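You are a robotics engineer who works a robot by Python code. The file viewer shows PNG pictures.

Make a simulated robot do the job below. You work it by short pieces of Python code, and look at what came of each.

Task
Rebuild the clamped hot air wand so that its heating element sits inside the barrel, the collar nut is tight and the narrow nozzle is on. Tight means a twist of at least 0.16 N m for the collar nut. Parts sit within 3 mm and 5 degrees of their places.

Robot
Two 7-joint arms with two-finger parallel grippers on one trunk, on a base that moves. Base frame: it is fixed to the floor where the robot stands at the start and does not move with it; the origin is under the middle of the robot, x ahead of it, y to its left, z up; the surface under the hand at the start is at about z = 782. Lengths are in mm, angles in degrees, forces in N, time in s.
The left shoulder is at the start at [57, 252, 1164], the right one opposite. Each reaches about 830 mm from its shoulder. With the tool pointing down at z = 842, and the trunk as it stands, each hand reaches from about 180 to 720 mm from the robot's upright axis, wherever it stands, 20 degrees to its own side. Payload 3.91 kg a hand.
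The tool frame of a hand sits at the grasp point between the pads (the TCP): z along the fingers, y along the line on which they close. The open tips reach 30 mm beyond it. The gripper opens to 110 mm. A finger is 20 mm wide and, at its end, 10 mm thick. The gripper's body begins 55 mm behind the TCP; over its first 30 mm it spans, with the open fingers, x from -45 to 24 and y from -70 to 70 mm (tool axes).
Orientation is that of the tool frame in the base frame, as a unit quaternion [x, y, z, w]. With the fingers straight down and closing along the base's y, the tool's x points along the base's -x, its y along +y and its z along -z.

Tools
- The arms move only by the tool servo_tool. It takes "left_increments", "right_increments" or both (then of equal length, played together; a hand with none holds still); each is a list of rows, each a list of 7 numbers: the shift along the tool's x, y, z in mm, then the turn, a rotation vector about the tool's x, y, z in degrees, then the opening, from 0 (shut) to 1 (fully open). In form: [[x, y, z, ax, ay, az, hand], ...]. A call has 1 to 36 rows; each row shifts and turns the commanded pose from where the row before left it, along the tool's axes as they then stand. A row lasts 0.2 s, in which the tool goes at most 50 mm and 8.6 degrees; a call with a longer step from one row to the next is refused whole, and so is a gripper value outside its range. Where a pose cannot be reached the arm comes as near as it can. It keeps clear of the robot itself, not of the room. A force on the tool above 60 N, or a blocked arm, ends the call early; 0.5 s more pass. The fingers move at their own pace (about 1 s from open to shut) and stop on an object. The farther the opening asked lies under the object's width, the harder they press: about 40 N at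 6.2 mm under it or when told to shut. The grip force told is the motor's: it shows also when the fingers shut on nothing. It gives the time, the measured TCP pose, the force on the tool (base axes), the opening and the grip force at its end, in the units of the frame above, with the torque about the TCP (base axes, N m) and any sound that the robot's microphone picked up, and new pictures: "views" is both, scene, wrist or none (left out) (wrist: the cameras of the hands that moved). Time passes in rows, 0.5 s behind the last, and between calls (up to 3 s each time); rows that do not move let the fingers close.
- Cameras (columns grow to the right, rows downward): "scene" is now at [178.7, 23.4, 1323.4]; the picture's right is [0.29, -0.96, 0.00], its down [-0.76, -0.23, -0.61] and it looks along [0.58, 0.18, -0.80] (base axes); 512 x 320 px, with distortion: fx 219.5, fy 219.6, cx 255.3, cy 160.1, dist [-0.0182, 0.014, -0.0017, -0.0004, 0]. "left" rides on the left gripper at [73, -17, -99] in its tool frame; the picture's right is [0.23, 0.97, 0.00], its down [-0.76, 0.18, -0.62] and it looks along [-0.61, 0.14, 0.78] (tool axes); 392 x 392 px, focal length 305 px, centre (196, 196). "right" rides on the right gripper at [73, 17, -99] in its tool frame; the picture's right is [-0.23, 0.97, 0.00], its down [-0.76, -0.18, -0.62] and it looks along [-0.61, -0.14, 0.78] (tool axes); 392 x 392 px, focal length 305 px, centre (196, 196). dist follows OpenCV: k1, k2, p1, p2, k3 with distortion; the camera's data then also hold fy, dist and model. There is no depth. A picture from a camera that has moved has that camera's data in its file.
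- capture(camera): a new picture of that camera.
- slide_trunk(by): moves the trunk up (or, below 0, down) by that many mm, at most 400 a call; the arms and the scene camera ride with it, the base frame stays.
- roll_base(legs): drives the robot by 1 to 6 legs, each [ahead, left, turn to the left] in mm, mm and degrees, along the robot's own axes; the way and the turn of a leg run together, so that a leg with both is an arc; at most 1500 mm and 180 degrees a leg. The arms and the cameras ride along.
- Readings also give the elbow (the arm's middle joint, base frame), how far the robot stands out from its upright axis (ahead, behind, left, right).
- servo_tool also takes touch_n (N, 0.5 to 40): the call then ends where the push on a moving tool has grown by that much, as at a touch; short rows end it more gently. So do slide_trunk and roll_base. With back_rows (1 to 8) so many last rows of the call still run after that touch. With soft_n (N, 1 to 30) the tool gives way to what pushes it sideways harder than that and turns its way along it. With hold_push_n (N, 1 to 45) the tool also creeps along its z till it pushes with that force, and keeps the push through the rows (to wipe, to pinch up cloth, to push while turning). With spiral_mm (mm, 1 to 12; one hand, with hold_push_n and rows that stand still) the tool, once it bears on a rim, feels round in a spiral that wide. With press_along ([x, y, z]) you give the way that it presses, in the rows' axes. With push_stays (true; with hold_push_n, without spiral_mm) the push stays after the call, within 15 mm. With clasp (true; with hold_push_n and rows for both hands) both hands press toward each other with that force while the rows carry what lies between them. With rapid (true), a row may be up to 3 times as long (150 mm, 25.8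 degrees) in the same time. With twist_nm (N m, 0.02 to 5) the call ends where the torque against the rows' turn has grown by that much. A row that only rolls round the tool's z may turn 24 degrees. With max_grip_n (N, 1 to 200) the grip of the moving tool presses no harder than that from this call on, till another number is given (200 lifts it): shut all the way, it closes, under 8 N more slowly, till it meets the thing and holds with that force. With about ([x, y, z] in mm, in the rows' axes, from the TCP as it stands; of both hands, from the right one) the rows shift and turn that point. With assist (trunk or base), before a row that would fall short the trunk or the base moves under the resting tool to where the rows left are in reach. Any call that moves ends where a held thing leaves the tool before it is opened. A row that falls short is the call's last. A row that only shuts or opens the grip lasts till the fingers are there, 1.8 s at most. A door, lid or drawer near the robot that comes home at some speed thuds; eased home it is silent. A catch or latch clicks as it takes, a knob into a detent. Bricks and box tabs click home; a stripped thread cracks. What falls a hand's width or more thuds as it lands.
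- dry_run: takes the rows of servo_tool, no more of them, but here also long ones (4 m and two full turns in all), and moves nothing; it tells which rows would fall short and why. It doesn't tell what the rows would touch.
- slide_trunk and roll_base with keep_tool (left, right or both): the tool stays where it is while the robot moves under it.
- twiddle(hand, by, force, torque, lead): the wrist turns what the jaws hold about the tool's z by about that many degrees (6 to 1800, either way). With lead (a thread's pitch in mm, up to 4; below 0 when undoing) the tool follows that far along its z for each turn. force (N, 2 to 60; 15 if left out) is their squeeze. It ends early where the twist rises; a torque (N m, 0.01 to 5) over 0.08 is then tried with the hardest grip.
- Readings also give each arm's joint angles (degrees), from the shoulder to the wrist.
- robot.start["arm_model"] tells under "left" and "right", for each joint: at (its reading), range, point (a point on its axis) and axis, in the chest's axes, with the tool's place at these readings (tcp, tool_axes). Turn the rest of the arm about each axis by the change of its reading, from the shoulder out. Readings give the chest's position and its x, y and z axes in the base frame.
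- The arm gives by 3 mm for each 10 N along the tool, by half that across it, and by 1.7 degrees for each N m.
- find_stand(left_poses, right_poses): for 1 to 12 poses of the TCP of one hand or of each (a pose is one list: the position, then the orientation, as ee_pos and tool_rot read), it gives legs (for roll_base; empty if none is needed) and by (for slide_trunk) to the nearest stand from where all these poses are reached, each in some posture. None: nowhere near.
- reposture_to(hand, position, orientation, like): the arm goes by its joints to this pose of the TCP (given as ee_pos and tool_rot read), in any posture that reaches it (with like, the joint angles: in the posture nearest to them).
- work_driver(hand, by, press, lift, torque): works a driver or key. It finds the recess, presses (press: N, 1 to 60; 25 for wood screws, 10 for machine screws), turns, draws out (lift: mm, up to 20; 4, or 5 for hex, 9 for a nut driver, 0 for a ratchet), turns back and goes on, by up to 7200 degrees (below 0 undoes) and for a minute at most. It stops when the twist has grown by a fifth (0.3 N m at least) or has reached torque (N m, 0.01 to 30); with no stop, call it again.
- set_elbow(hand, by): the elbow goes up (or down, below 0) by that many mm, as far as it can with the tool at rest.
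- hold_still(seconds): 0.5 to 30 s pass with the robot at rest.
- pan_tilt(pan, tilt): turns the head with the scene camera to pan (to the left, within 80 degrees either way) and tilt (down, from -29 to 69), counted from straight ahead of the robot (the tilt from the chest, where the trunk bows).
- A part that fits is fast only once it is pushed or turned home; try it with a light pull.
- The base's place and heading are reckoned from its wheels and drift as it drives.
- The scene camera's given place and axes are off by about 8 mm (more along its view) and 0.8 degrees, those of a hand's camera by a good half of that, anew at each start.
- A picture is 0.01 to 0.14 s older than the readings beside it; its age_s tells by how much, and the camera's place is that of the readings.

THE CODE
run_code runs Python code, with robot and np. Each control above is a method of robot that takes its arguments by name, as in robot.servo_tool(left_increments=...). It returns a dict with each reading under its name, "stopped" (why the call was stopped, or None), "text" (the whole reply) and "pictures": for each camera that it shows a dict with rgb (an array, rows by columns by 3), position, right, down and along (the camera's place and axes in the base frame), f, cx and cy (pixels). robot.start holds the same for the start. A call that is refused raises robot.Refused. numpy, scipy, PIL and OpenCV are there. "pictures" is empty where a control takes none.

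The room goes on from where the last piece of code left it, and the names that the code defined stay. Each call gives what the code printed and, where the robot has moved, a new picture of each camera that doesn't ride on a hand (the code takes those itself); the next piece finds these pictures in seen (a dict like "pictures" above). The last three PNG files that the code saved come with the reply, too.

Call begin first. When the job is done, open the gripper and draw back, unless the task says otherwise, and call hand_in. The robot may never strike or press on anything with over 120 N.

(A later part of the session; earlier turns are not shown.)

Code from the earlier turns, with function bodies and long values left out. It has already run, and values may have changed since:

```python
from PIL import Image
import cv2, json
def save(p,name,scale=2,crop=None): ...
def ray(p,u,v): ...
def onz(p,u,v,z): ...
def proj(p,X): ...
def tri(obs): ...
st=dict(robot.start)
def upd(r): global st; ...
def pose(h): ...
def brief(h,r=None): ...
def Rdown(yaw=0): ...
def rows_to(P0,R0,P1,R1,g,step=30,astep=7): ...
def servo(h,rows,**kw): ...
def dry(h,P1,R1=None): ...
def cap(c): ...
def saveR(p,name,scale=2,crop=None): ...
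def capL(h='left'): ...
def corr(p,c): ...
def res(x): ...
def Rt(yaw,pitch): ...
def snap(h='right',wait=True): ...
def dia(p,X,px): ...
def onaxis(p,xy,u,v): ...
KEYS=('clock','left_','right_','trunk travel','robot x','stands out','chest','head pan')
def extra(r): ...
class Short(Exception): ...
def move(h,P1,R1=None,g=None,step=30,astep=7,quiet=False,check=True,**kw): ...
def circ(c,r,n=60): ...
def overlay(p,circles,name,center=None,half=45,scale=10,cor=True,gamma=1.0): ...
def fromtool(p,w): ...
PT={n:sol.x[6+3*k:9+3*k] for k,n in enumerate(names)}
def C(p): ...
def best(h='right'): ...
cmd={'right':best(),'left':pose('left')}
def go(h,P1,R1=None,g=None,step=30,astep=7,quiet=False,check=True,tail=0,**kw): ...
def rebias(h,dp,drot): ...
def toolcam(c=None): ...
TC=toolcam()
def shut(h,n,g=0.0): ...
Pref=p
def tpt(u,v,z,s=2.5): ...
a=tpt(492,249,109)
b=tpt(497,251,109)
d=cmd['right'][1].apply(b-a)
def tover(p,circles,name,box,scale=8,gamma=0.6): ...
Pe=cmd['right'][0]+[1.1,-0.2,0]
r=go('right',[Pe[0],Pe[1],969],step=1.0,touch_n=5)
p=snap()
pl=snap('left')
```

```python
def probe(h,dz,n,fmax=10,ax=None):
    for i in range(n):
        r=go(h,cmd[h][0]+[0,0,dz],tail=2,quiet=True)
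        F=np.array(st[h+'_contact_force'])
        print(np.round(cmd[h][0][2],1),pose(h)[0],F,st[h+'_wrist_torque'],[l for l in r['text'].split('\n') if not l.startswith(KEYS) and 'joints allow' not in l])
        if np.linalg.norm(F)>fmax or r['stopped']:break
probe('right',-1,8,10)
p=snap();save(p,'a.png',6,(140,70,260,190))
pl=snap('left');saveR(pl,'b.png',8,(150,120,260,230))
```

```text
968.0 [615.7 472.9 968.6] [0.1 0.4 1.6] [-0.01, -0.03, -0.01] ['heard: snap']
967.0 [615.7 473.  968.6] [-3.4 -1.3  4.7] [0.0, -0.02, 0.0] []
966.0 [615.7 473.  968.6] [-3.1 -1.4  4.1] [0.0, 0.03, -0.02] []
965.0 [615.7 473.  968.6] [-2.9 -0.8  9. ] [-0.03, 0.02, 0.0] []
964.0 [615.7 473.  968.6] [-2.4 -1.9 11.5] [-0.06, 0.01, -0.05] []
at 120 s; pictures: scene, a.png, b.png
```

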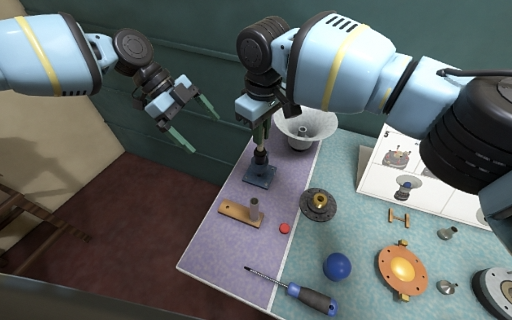

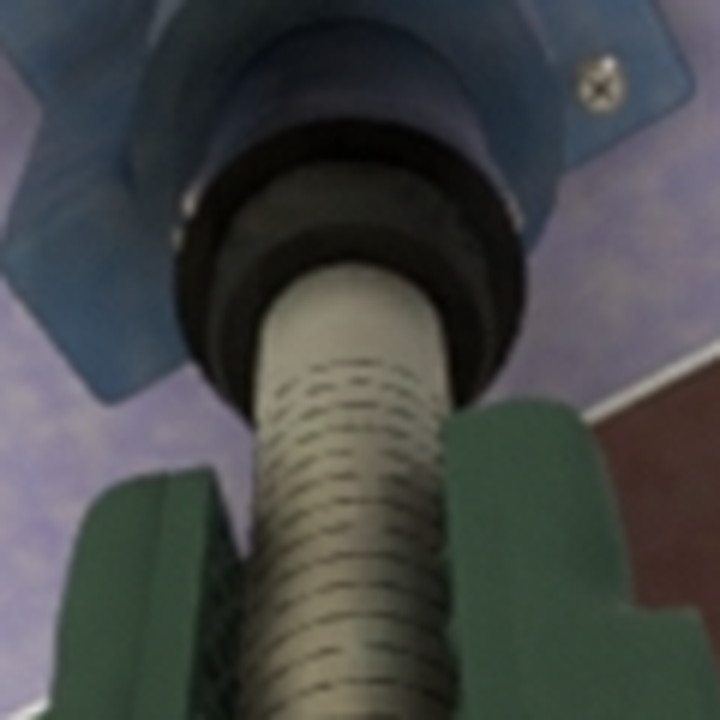

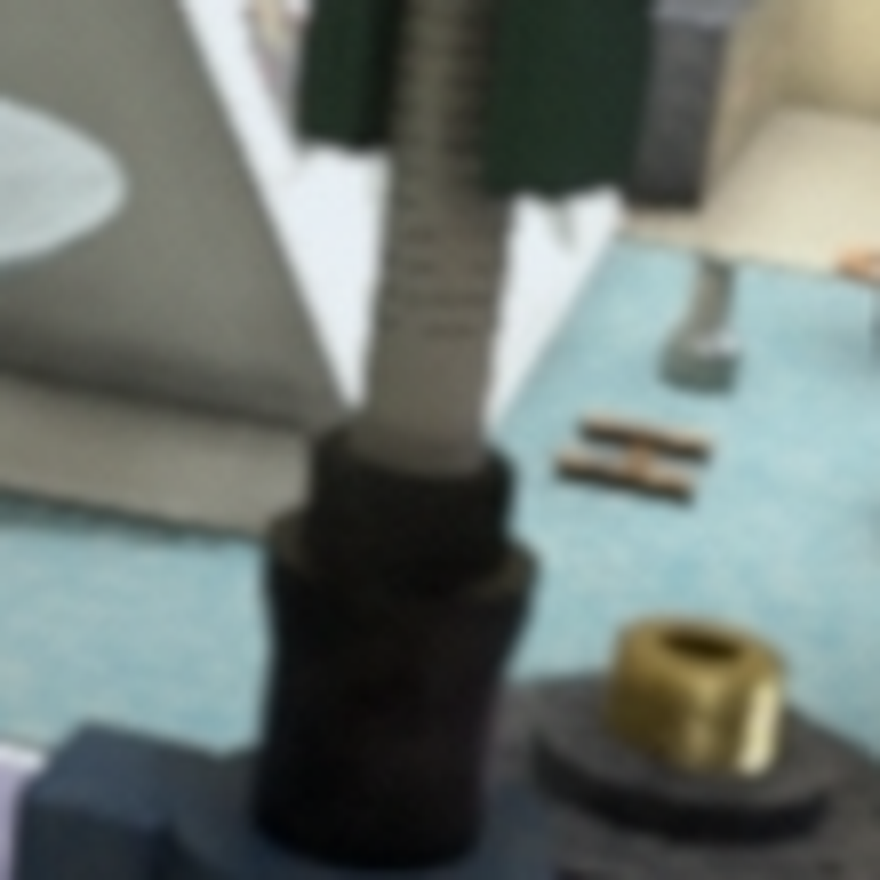

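```python
r=go('right',cmd['right'][0]+[-0.4,-0.15,3.5],tail=2)
probe('right',0.6,3,3.5)
r=go('right',[*cmd['right'][0][:2],968],tail=2)
Eseat=cmd['right'][0].copy();print(Eseat,best()[0])
r=servo('right',[[0,0,0,0,0,0,0.4]]*3);brief('right');extra(r)
r=go('right',Eseat+[0,0,65],step=15)
p=snap();save(p,'a.png',2.5)
pl=snap('left');saveR(pl,'b.png',2.5)
```

```text
right [615.7 472.9 968.6] err [ 0.42 -0.34  1.1 ] rot [-0.1  0.1  0.2] F [-1.2, 0.0, 2.9] T [0.0, 0.05, -0.02] open 14.8 gf 22.8 stop None
968.1 [615.7 472.9 968.6] [0.5 1.  2.4] [0.0, -0.05, -0.03] []
968.7 [615.7 472.9 968.6] [ 0.2  1.3 -1. ] [-0.04, -0.01, 0.0] []
969.3 [615.7 473.  968.6] [-0.6  0.8 -1.1] [0.01, -0.06, 0.02] []
right [615.7 472.9 968.6] err [ 0.42 -0.34  0.6 ] rot [-0.1  0.1  0.2] F [0.4, 0.3, 2.5] T [-0.03, -0.04, -0.02] open 14.8 gf 22.2 stop None
[615.28 473.24 968.  ] [615.48 472.33 967.95]
right pos [615.8 471.1 968. ] zax [-0. -0. -1.] yax [-0.97  0.26  0.  ] F [0.7, 0.0, -0.1] T [0.0, 0.0, 0.02] open 43.9 gf 0.0 stopped None
   | right joints allow a turn about the tool's z of: [170.0, -170.0]
right [ 616.9  471.5 1033. ] err [ 1.62 -1.74  0.  ] rot [-0.1  0.1  0.2] F [-0.1, -0.5, 0.2] T [-0.01, 0.01, 0.02] open 43.9 gf 0.1 stop None
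at 127 s; pictures: scene, a.png, b.png
```

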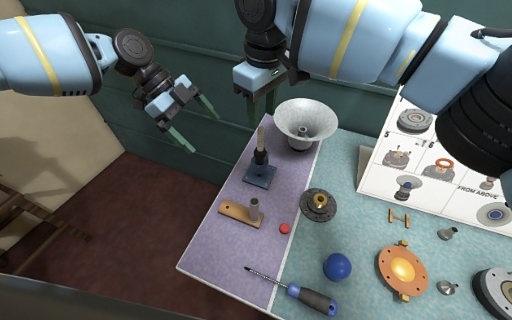

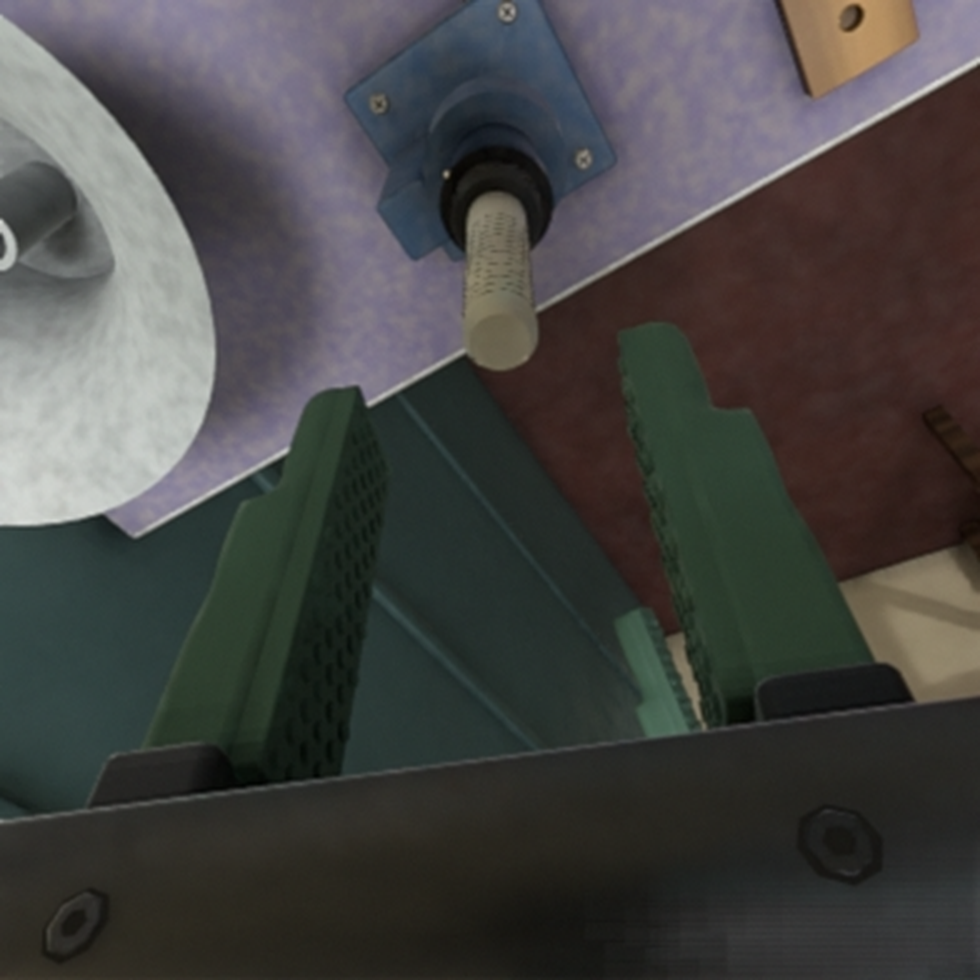

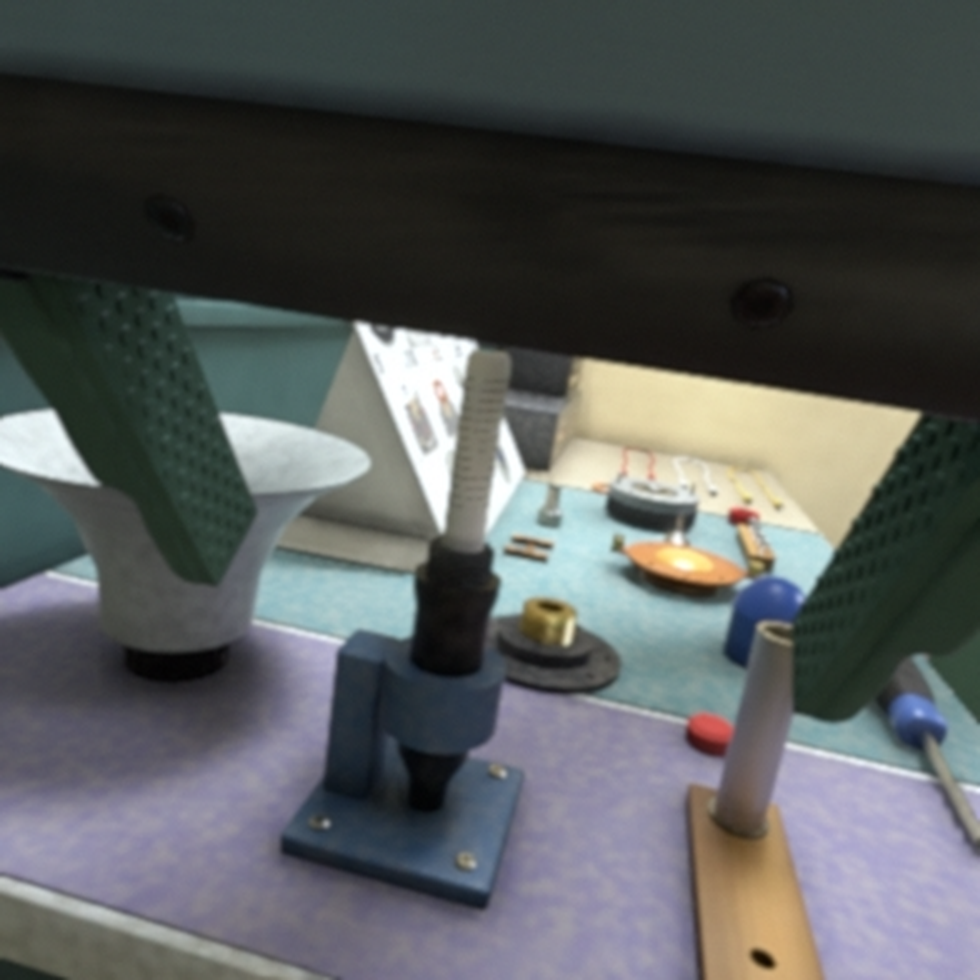

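```python
Pel=p
B=PT['bar']
r=go('right',[B[0],B[1],1033],step=30)
r=go('right',[B[0]-0.5,B[1]+0.3,937.6],step=25)
p=snap();save(p,'a.png',2.5)
tover(p,[([0,0,57.6],10.3)],'o.png',(155,85,245,175),10)
tover(Pel,[([0,0,57.6],6.8),([0,0,61],8.1)],'o2.png',(155,85,245,175),10)
```

```text
right [ 488.9  424.3 1033.9] err [ 0.2  -0.98  0.9 ] rot [ 0.1 -0.1  0. ] F [0.1, -1.0, -0.1] T [-0.01, 0.06, -0.01] open 43.9 gf 0.1 stop None
right [488.3 424.9 937.3] err [ 0.1  -0.68 -0.3 ] rot [-0.1  0.2  0. ] F [1.1, 0.0, -0.1] T [-0.01, 0.02, 0.01] open 43.9 gf 0.1 stop None
at 130 s; pictures: scene, a.png, o.png, o2.png
```

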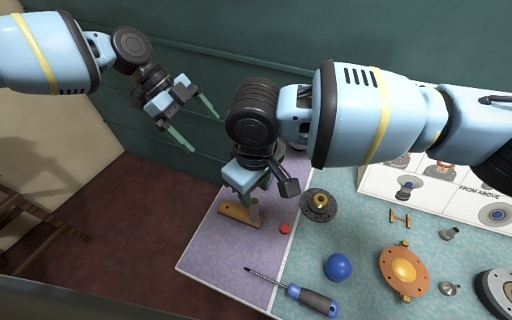

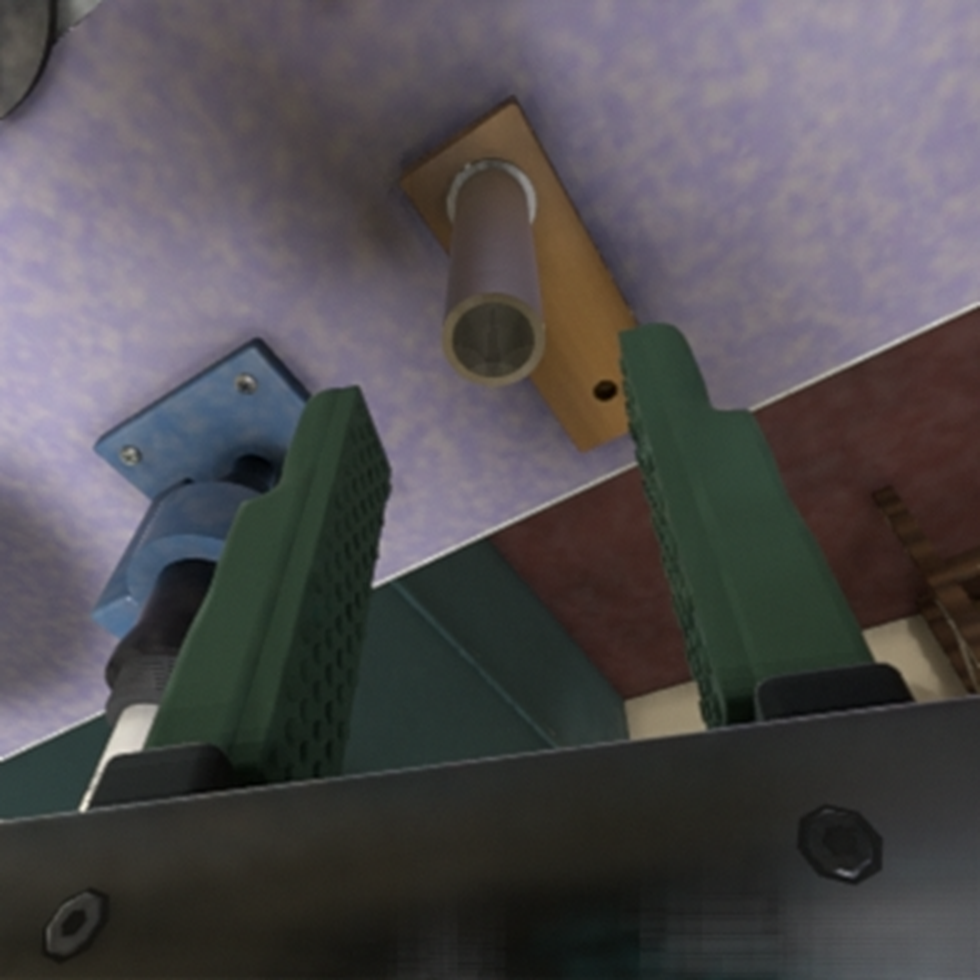

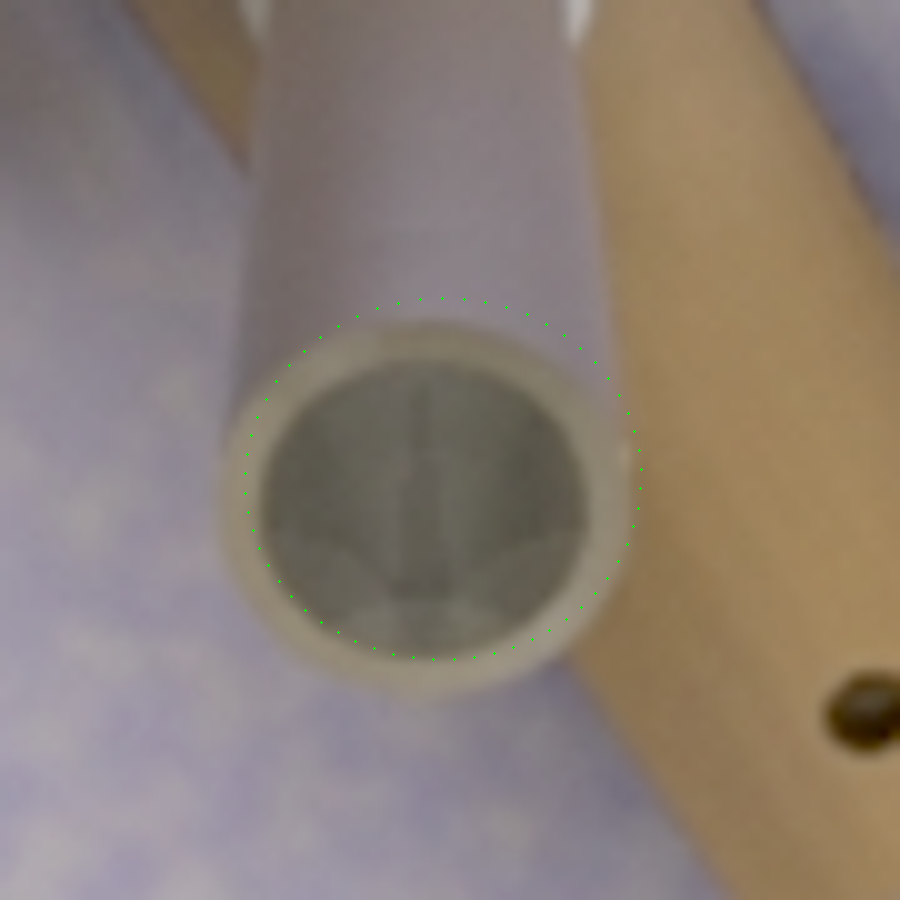

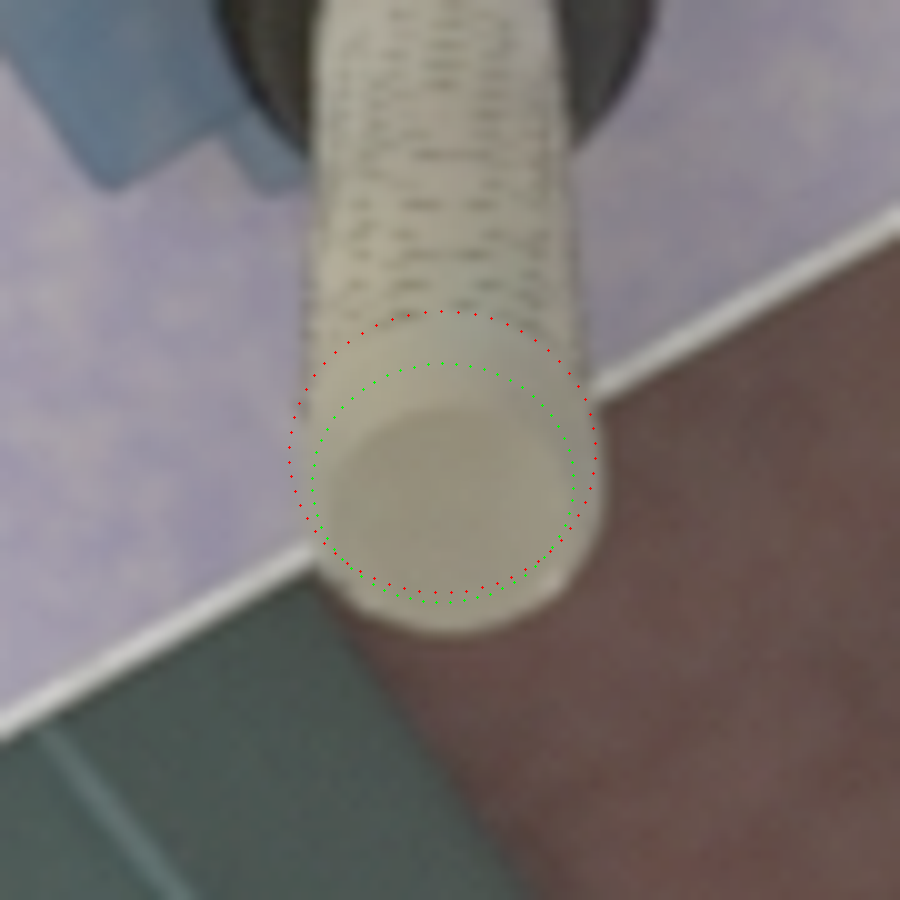

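```python
Pb=cmd['right'][0]+cmd['right'][1].apply([-1.2,-0.6,0])
r=go('right',[Pb[0],Pb[1],905],step=15)
r=go('right',[Pb[0],Pb[1],872],step=8,touch_n=4)
p=snap();save(p,'a.png',2.5)
r=shut('right',30)
Bg=cmd['right'][0].copy()
r=go('right',Bg+[0,0,8],step=2,touch_n=8,tail=3)
r=go('right',Bg+[0,0,40],step=6,touch_n=8,tail=3)
p=snap();save(p,'b.png',2.5);Pbr=p
pl=snap('left');saveR(pl,'c.png',2.5)
```

```text
right [489.3 425.5 905.7] err [ 0.21 -1.08  0.7 ] rot [0.  0.2 0. ] F [0.1, 0.2, -0.7] T [-0.01, -0.02, 0.06] open 43.9 gf 0.1 stop None
right [489.4 426.6 872. ] err [0.31 0.02 0.  ] rot [0.  0.2 0. ] F [-0.6, 0.7, 0.0] T [0.02, -0.04, 0.0] open 43.9 gf 0.0 stop None
right pos [489.4 426.5 872.4] zax [-0.  0. -1.] yax [-0.97  0.26  0.  ] F [-0.7, -0.2, 0.4] T [0.02, 0.0, 0.02] open 20.7 gf 27.3 stopped None
   | right joints allow a turn about the tool's z of: [140.0, -200.0]
right [489.9 425.6 879. ] err [ 0.81 -0.98 -1.  ] rot [0.  0.2 0. ] F [-0.7, -0.7, -0.4] T [0.02, -0.01, -0.03] open 20.7 gf 27.2 stop None
right [488.4 425.9 912. ] err [-0.69 -0.68  0.  ] rot [0.  0.2 0. ] F [-0.1, 0.6, 0.3] T [0.02, 0.0, 0.0] open 20.7 gf 27.6 stop None
at 140 s; pictures: scene, a.png, b.png, c.png
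```

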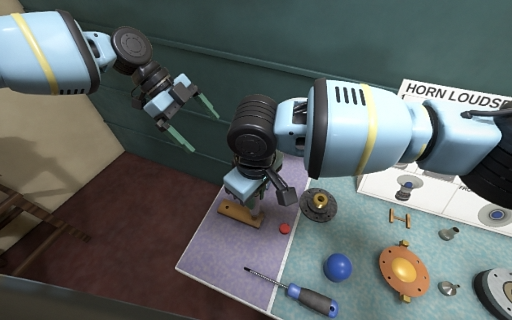

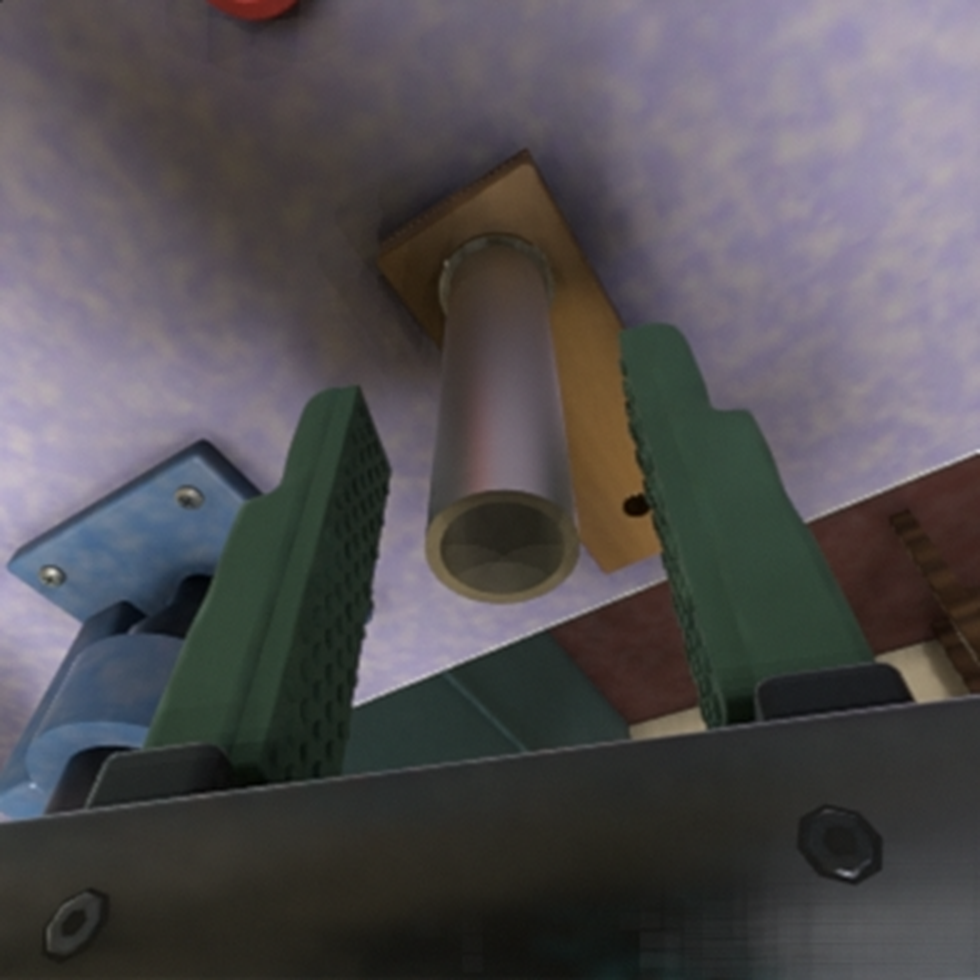

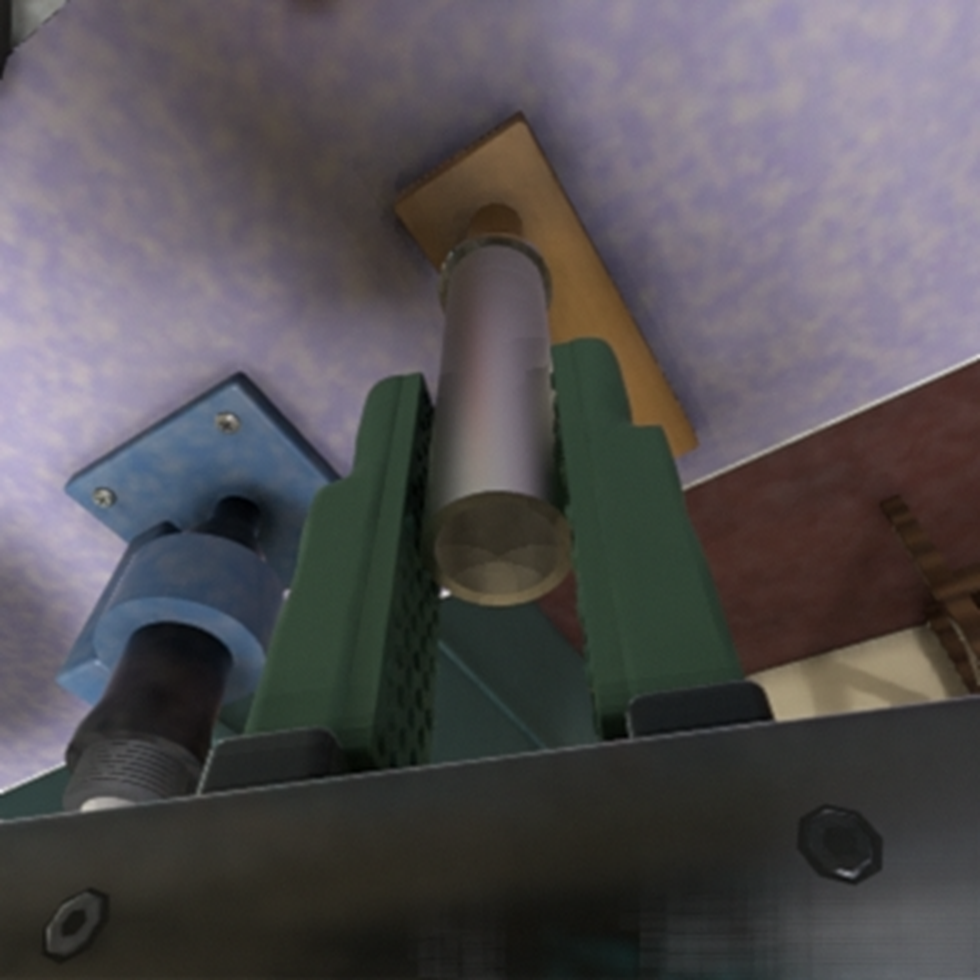

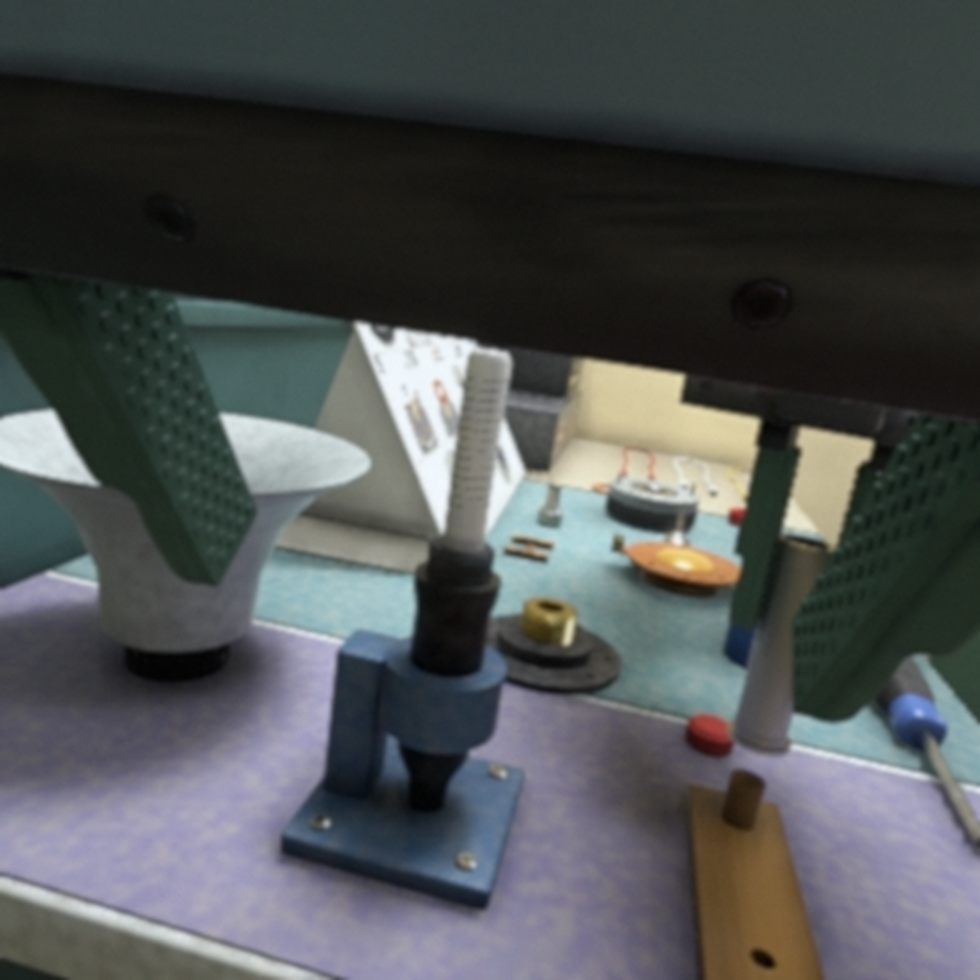

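```python
r=go('right',[Bg[0],Bg[1],1090],step=25)
r=go('right',[Eseat[0]+0.3,Eseat[1]+0.3,1090],step=25)
r=go('right',[Eseat[0]+0.3,Eseat[1]+0.3,1075],step=8,touch_n=3)
r=go('left',[540,620,1010],Rt(-65,38))
r=go('left',[500,545,1010],Rt(-42,38));print(st['left_joint angles'],st['left_elbow'])
p=snap();save(p,'a.png',2.5)
pl=snap('left');saveR(pl,'b.png',2.5)
```

```text
right [ 489.5  425.  1088. ] err [ 0.41 -1.58 -2.  ] rot [0.  0.2 0. ] F [-0.3, 0.4, -0.1] T [0.02, 0.0, 0.01] open 20.7 gf 27.4 stop None
right [ 615.7  474.  1087.8] err [ 0.12  0.46 -2.2 ] rot [0.  0.2 0. ] F [0.4, -0.6, -0.2] T [-0.05, -0.02, 0.02] open 20.7 gf 27.1 stop None
right [ 617.7  473.5 1073.6] err [ 2.12 -0.04 -1.4 ] rot [0.  0.2 0. ] F [-1.5, 0.4, -1.3] T [-0.01, 0.01, -0.01] open 20.7 gf 27.4 stop None
left [ 539.3  619.5 1010.2] err [-0.7 -0.5  0.2] rot [-0.1  0.2 -0.2] F [0.1, -0.7, -0.6] T [0.0, 0.03, -0.01] open 110.2 gf 0.1 stop None
left [ 499.3  543.9 1010.9] err [-0.7 -1.1  0.9] rot [-0.   0.2  0.2] F [-0.6, 0.4, 0.6] T [0.03, 0.01, -0.01] open 110.2 gf 0.0 stop None
[-31.6, 124.1, 48.6, 127.5, 91.9, -32.2, 9.8] [198.1, 813.6, 1263.7]
at 147 s; pictures: scene, a.png, b.png
```

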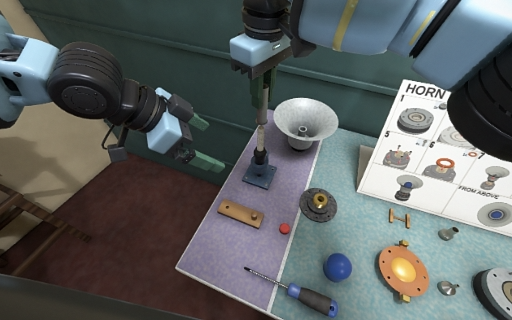

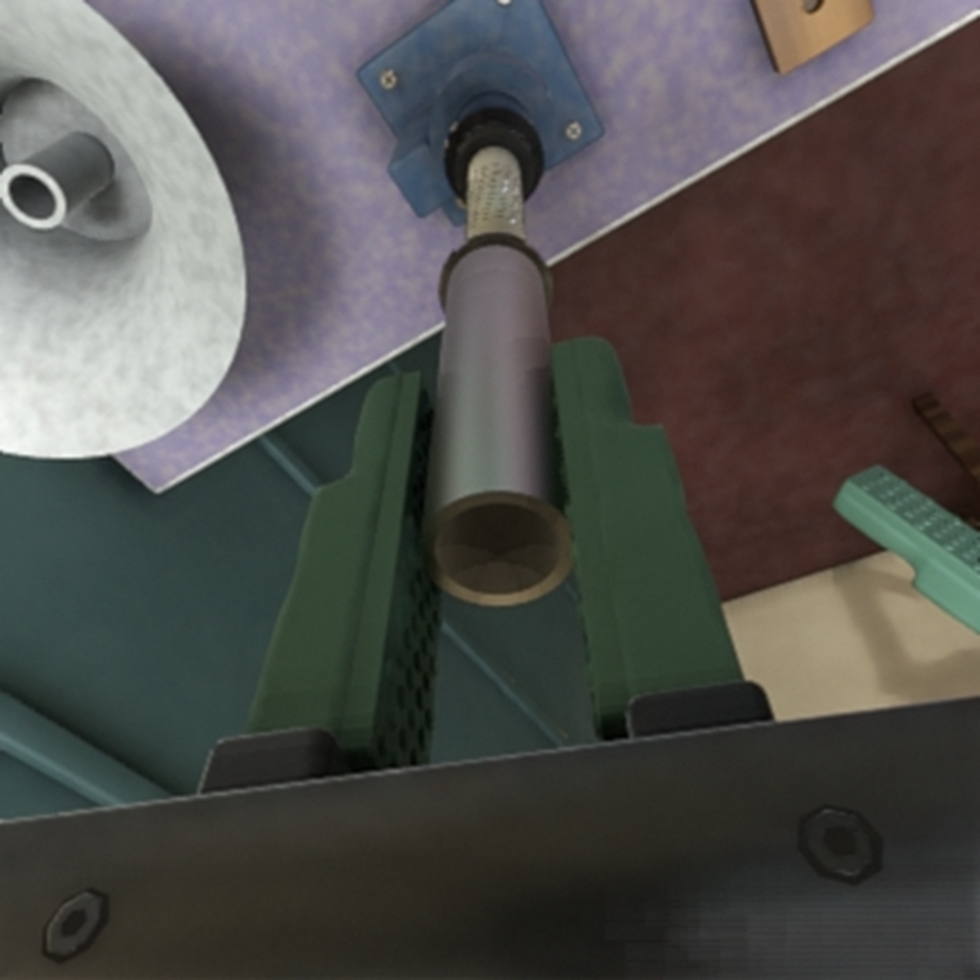

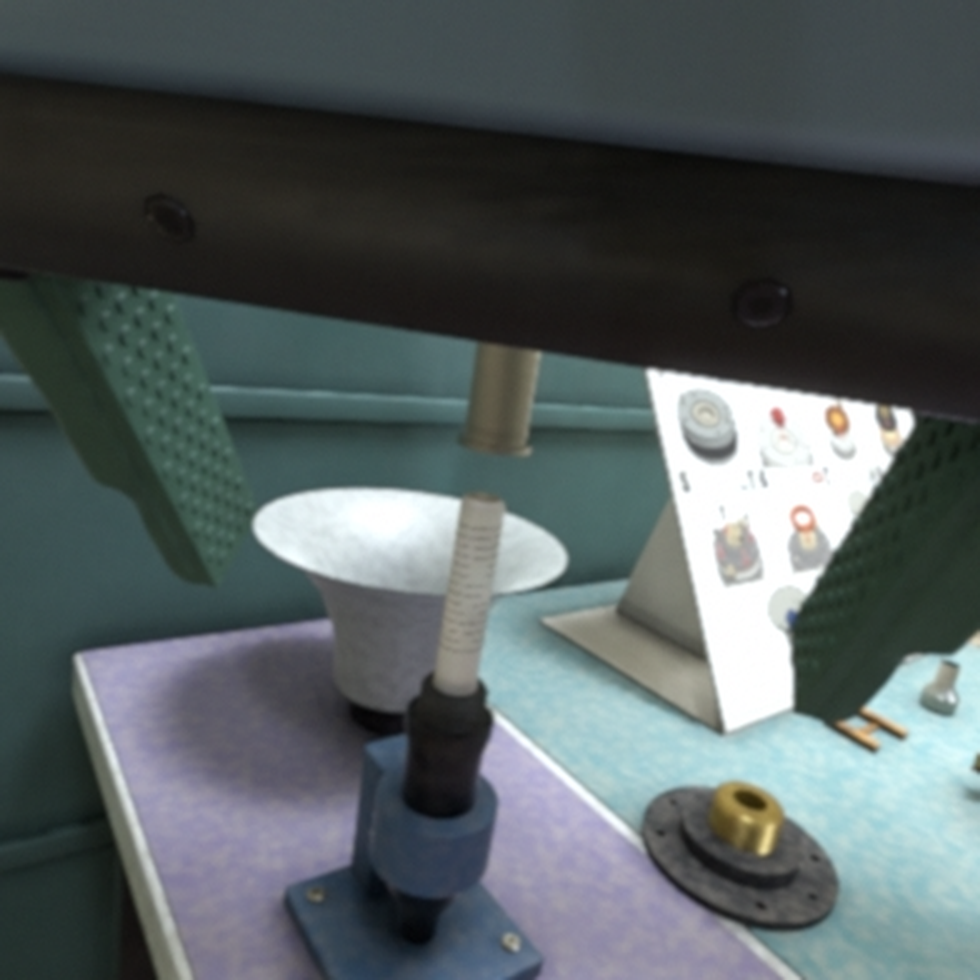

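```python
r=go('right',[*cmd['right'][0][:2],1061],step=4,touch_n=3)
p=snap();save(p,'a.png',8,(150,50,250,150))
pl=snap('left');saveR(pl,'b.png',10,(160,150,240,240))
```

```text
right [ 617.2  473.  1060.8] err [ 1.62 -0.54 -0.2 ] rot [0.  0.2 0. ] F [0.3, 0.3, -0.7] T [0.03, 0.04, -0.03] open 20.7 gf 27.6 stop None
at 150 s; pictures: scene, a.png, b.png
```

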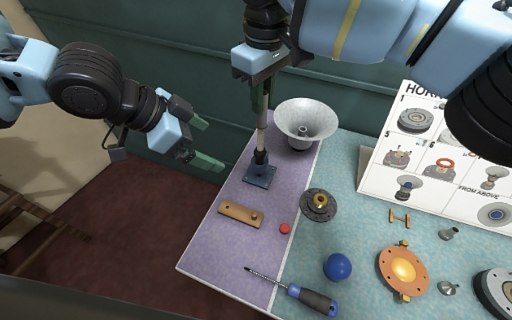

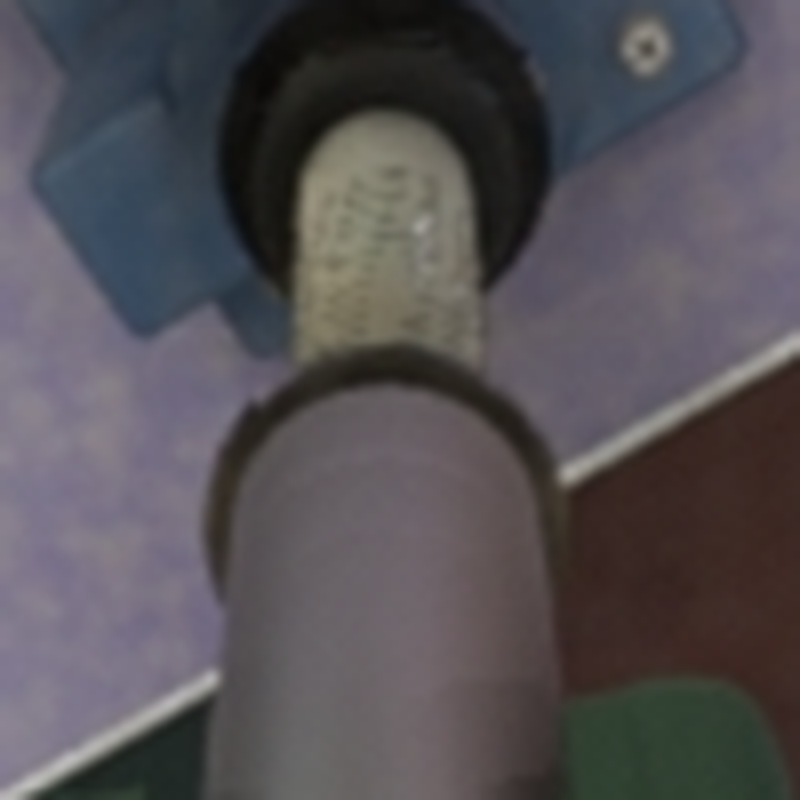

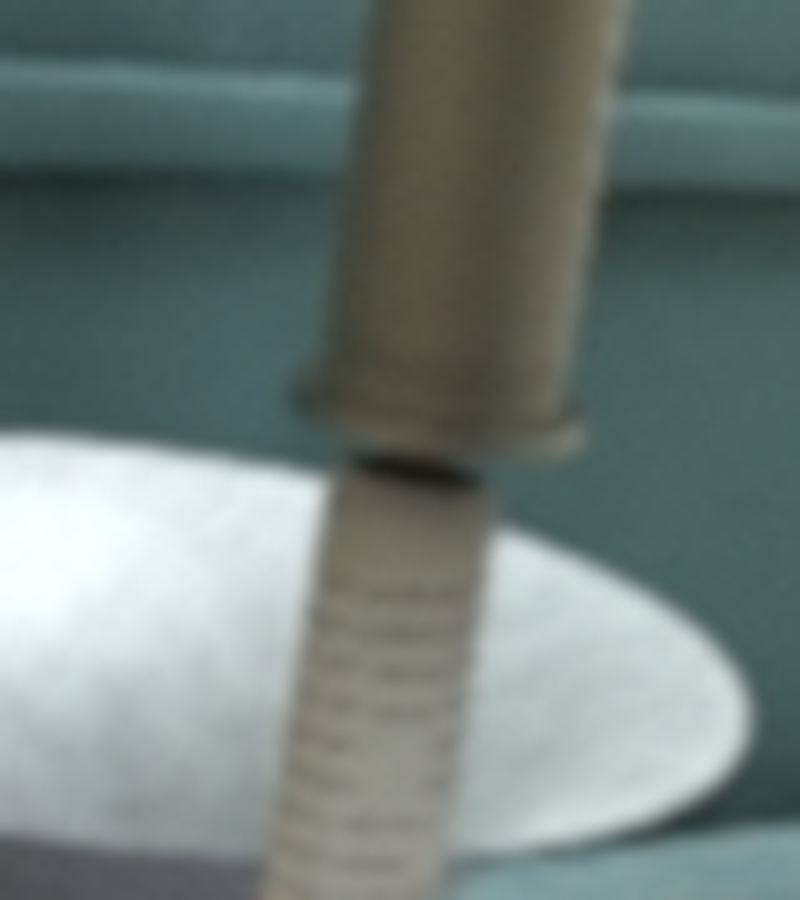

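```python
r=go('right',cmd['right'][0]+[0.2,1.35,0],tail=1)
pl=snap('left');saveR(pl,'b.png',10,(160,150,240,240))
probe('right',-1.5,10,3.5)
pl=snap('left');saveR(pl,'c.png',10,(160,150,240,240))
```

```text
right [ 618.   472.5 1059.9] err [ 2.22 -2.39 -1.1 ] rot [ 0.   0.2 -0.1] F [0.2, 0.3, -0.9] T [0.0, 0.03, -0.01] open 20.7 gf 27.4 stop None
1059.5 [ 618.   474.1 1058.5] [-0.8  0.7 -0.9] [-0.01, -0.02, 0.03] []
1058.0 [ 617.9  474.3 1056.8] [ 1.2  0.5 -0.6] [-0.02, -0.03, 0.04] []
1056.5 [ 615.3  473.6 1055.5] [ 0.2 -0.5 -1. ] [-0.02, 0.01, 0.03] []
1055.0 [ 616.6  473.7 1053.9] [-0.3 -1.2  0.1] [-0.01, 0.0, 0.0] []
1053.5 [ 617.2  473.  1053. ] [-0.8 -0.5 -0.4] [0.02, 0.03, 0.02] []
1052.0 [ 618.4  474.1 1050.6] [-1.  -0.7 -0.2] [0.01, 0.03, 0.03] []
1050.5 [ 616.5  474.1 1048.5] [ 0.1  0.1 -0.7] [-0.01, -0.01, -0.01] []
1049.0 [ 616.1  473.6 1047.8] [-0.1  0.7 -1.2] [0.0, 0.03, -0.03] []
1047.5 [ 617.4  474.2 1046.7] [-0.3  0.2 -0.1] [-0.01, -0.03, 0.0] []
1046.0 [ 617.2  475.3 1046.1] [ 0.7  0.6 -1.2] [0.04, -0.02, -0.01] []
at 158 s; pictures: scene, b.png, c.png
```

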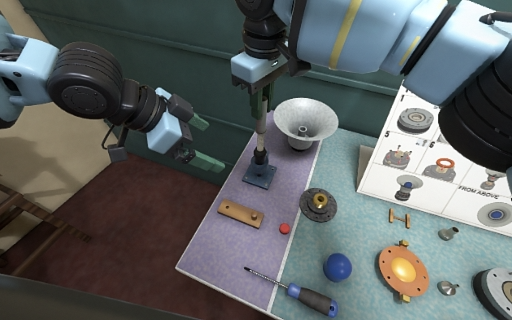

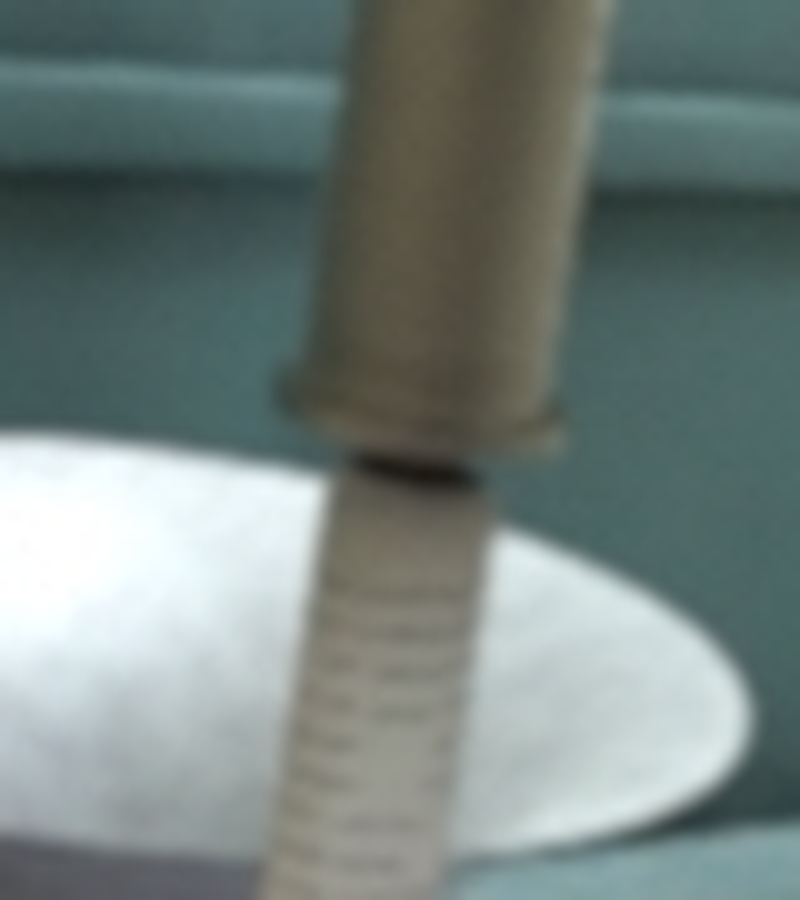

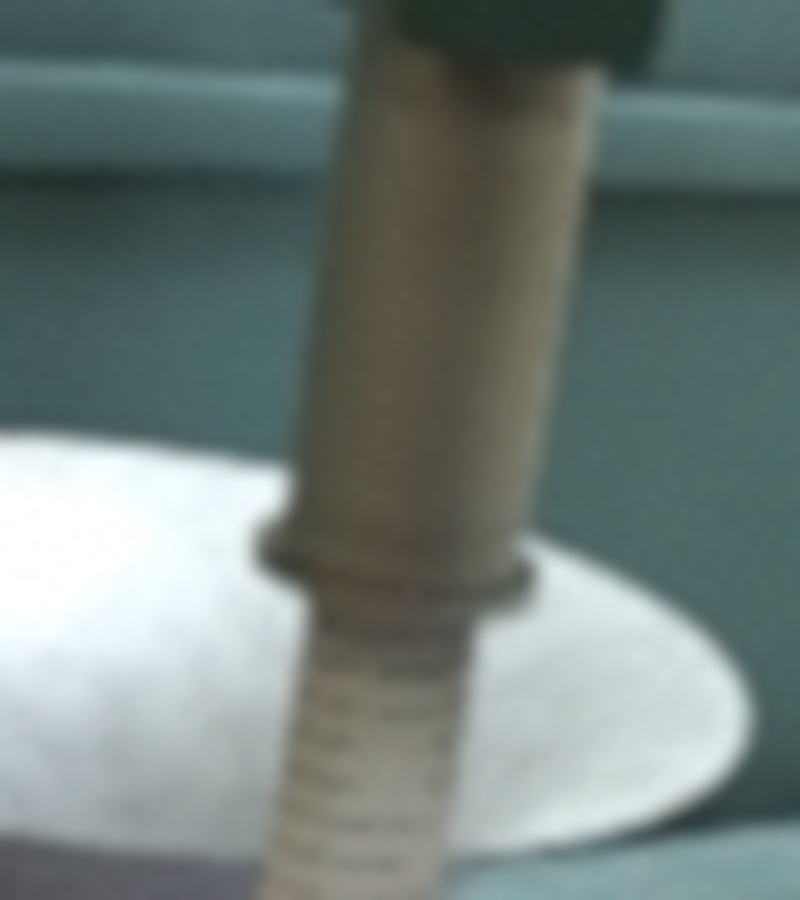

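```python
def sounds(r): return [l for l in r['text'].split('\n') if not l.startswith(KEYS) and 'joints allow' not in l]
def descend(h,zend,dz,fz=4,gain=0.1):
    while cmd[h][0][2]>zend+1e-6:
        F=np.array(st[h+'_contact_force']);lat=np.where(np.abs(F[:2])>1.2,F[:2]*gain,0)
        P=cmd[h][0]+[*lat,-min(dz,cmd[h][0][2]-zend)]
        r=go(h,P,step=2,tail=3,quiet=True,touch_n=max(fz,4)+2)
        F=np.array(st[h+'_contact_force'])
        print(cmd[h][0],pose(h)[0],F,st[h+'_wrist_torque'],sounds(r))
        if F[2]>fz or np.linalg.norm(F[:2])>8 or r['stopped']:return False
    return True
if descend('right',986,6): descend('right',974,1,fz=8)
p=snap();save(p,'a.png',8,(150,50,250,150))
pl=snap('left');saveR(pl,'b.png',2.5)
```

```text
[ 615.78  474.89 1040.  ] [ 615.9  473.2 1039.6] [-1.2 -0.1 -1.7] [-0.02, 0.04, 0.0] []
[ 615.78  474.89 1034.  ] [ 617.2  473.4 1033.7] [-0.4 -0.1 -0.3] [0.02, 0.02, 0.01] []
[ 615.78  474.89 1028.  ] [ 615.6  474.3 1027.8] [ 0.  -0.9  0.3] [-0.04, -0.01, 0.0] []
[ 615.78  474.89 1022.  ] [ 618.   475.5 1020. ] [0.  0.  0.2] [0.0, -0.01, -0.02] []
[ 615.78  474.89 1016.  ] [ 617.5  474.5 1015.6] [0.1 1.  0.3] [-0.02, 0.03, 0.01] []
[ 615.78  474.89 1010.  ] [ 615.8  472.6 1009.3] [ 0.7 -0.1 -0.7] [0.0, 0.0, 0.0] []
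[ 615.78  474.89 1004.  ] [ 617.2  473.3 1003.5] [ 0.1 -0.3 -0.6] [0.0, -0.02, 0.03] []
[615.78 474.89 998.  ] [616.4 474.7 997.3] [ 1.  -0.1 -0.5] [-0.01, -0.01, 0.02] []
[615.78 474.89 992.  ] [616.6 474.4 990.8] [ 0.1  0.6 -1.3] [-0.01, -0.01, 0.0] ['heard: pop']
[615.78 474.89 986.  ] [616.8 473.8 985. ] [ 0.1 -0.2  0.4] [0.06, -0.04, 0.0] []
[615.78 474.89 985.  ] [617.5 474.5 984.4] [ 0.9  0.3 -0.8] [0.0, 0.02, 0.02] []
[615.78 474.89 984.  ] [617.3 473.8 983.6] [ 0.1  0.  -1.1] [0.0, 0.0, 0.01] []
[615.78 474.89 983.  ] [617.1 473.9 982.5] [ 0.9  0.3 -0.2] [-0.02, 0.01, 0.02] []
[615.78 474.89 982.  ] [617.  473.9 982.5] [-0.9  0.3  2.6] [-0.01, -0.01, -0.01] []
[615.78 474.89 981.  ] [617.  473.9 982.4] [-0.1  0.3  4.2] [-0.05, -0.05, -0.02] []
[615.78 474.89 980.  ] [617.  473.9 982.4] [-0.1  0.7  7. ] [-0.04, -0.02, -0.01] []
[615.78 474.89 979.  ] [616.9 473.9 982.4] [ 0.7 -1.1  8.4] [-0.03, 0.01, -0.02] []
at 180 s; pictures: scene, a.png, b.png
```

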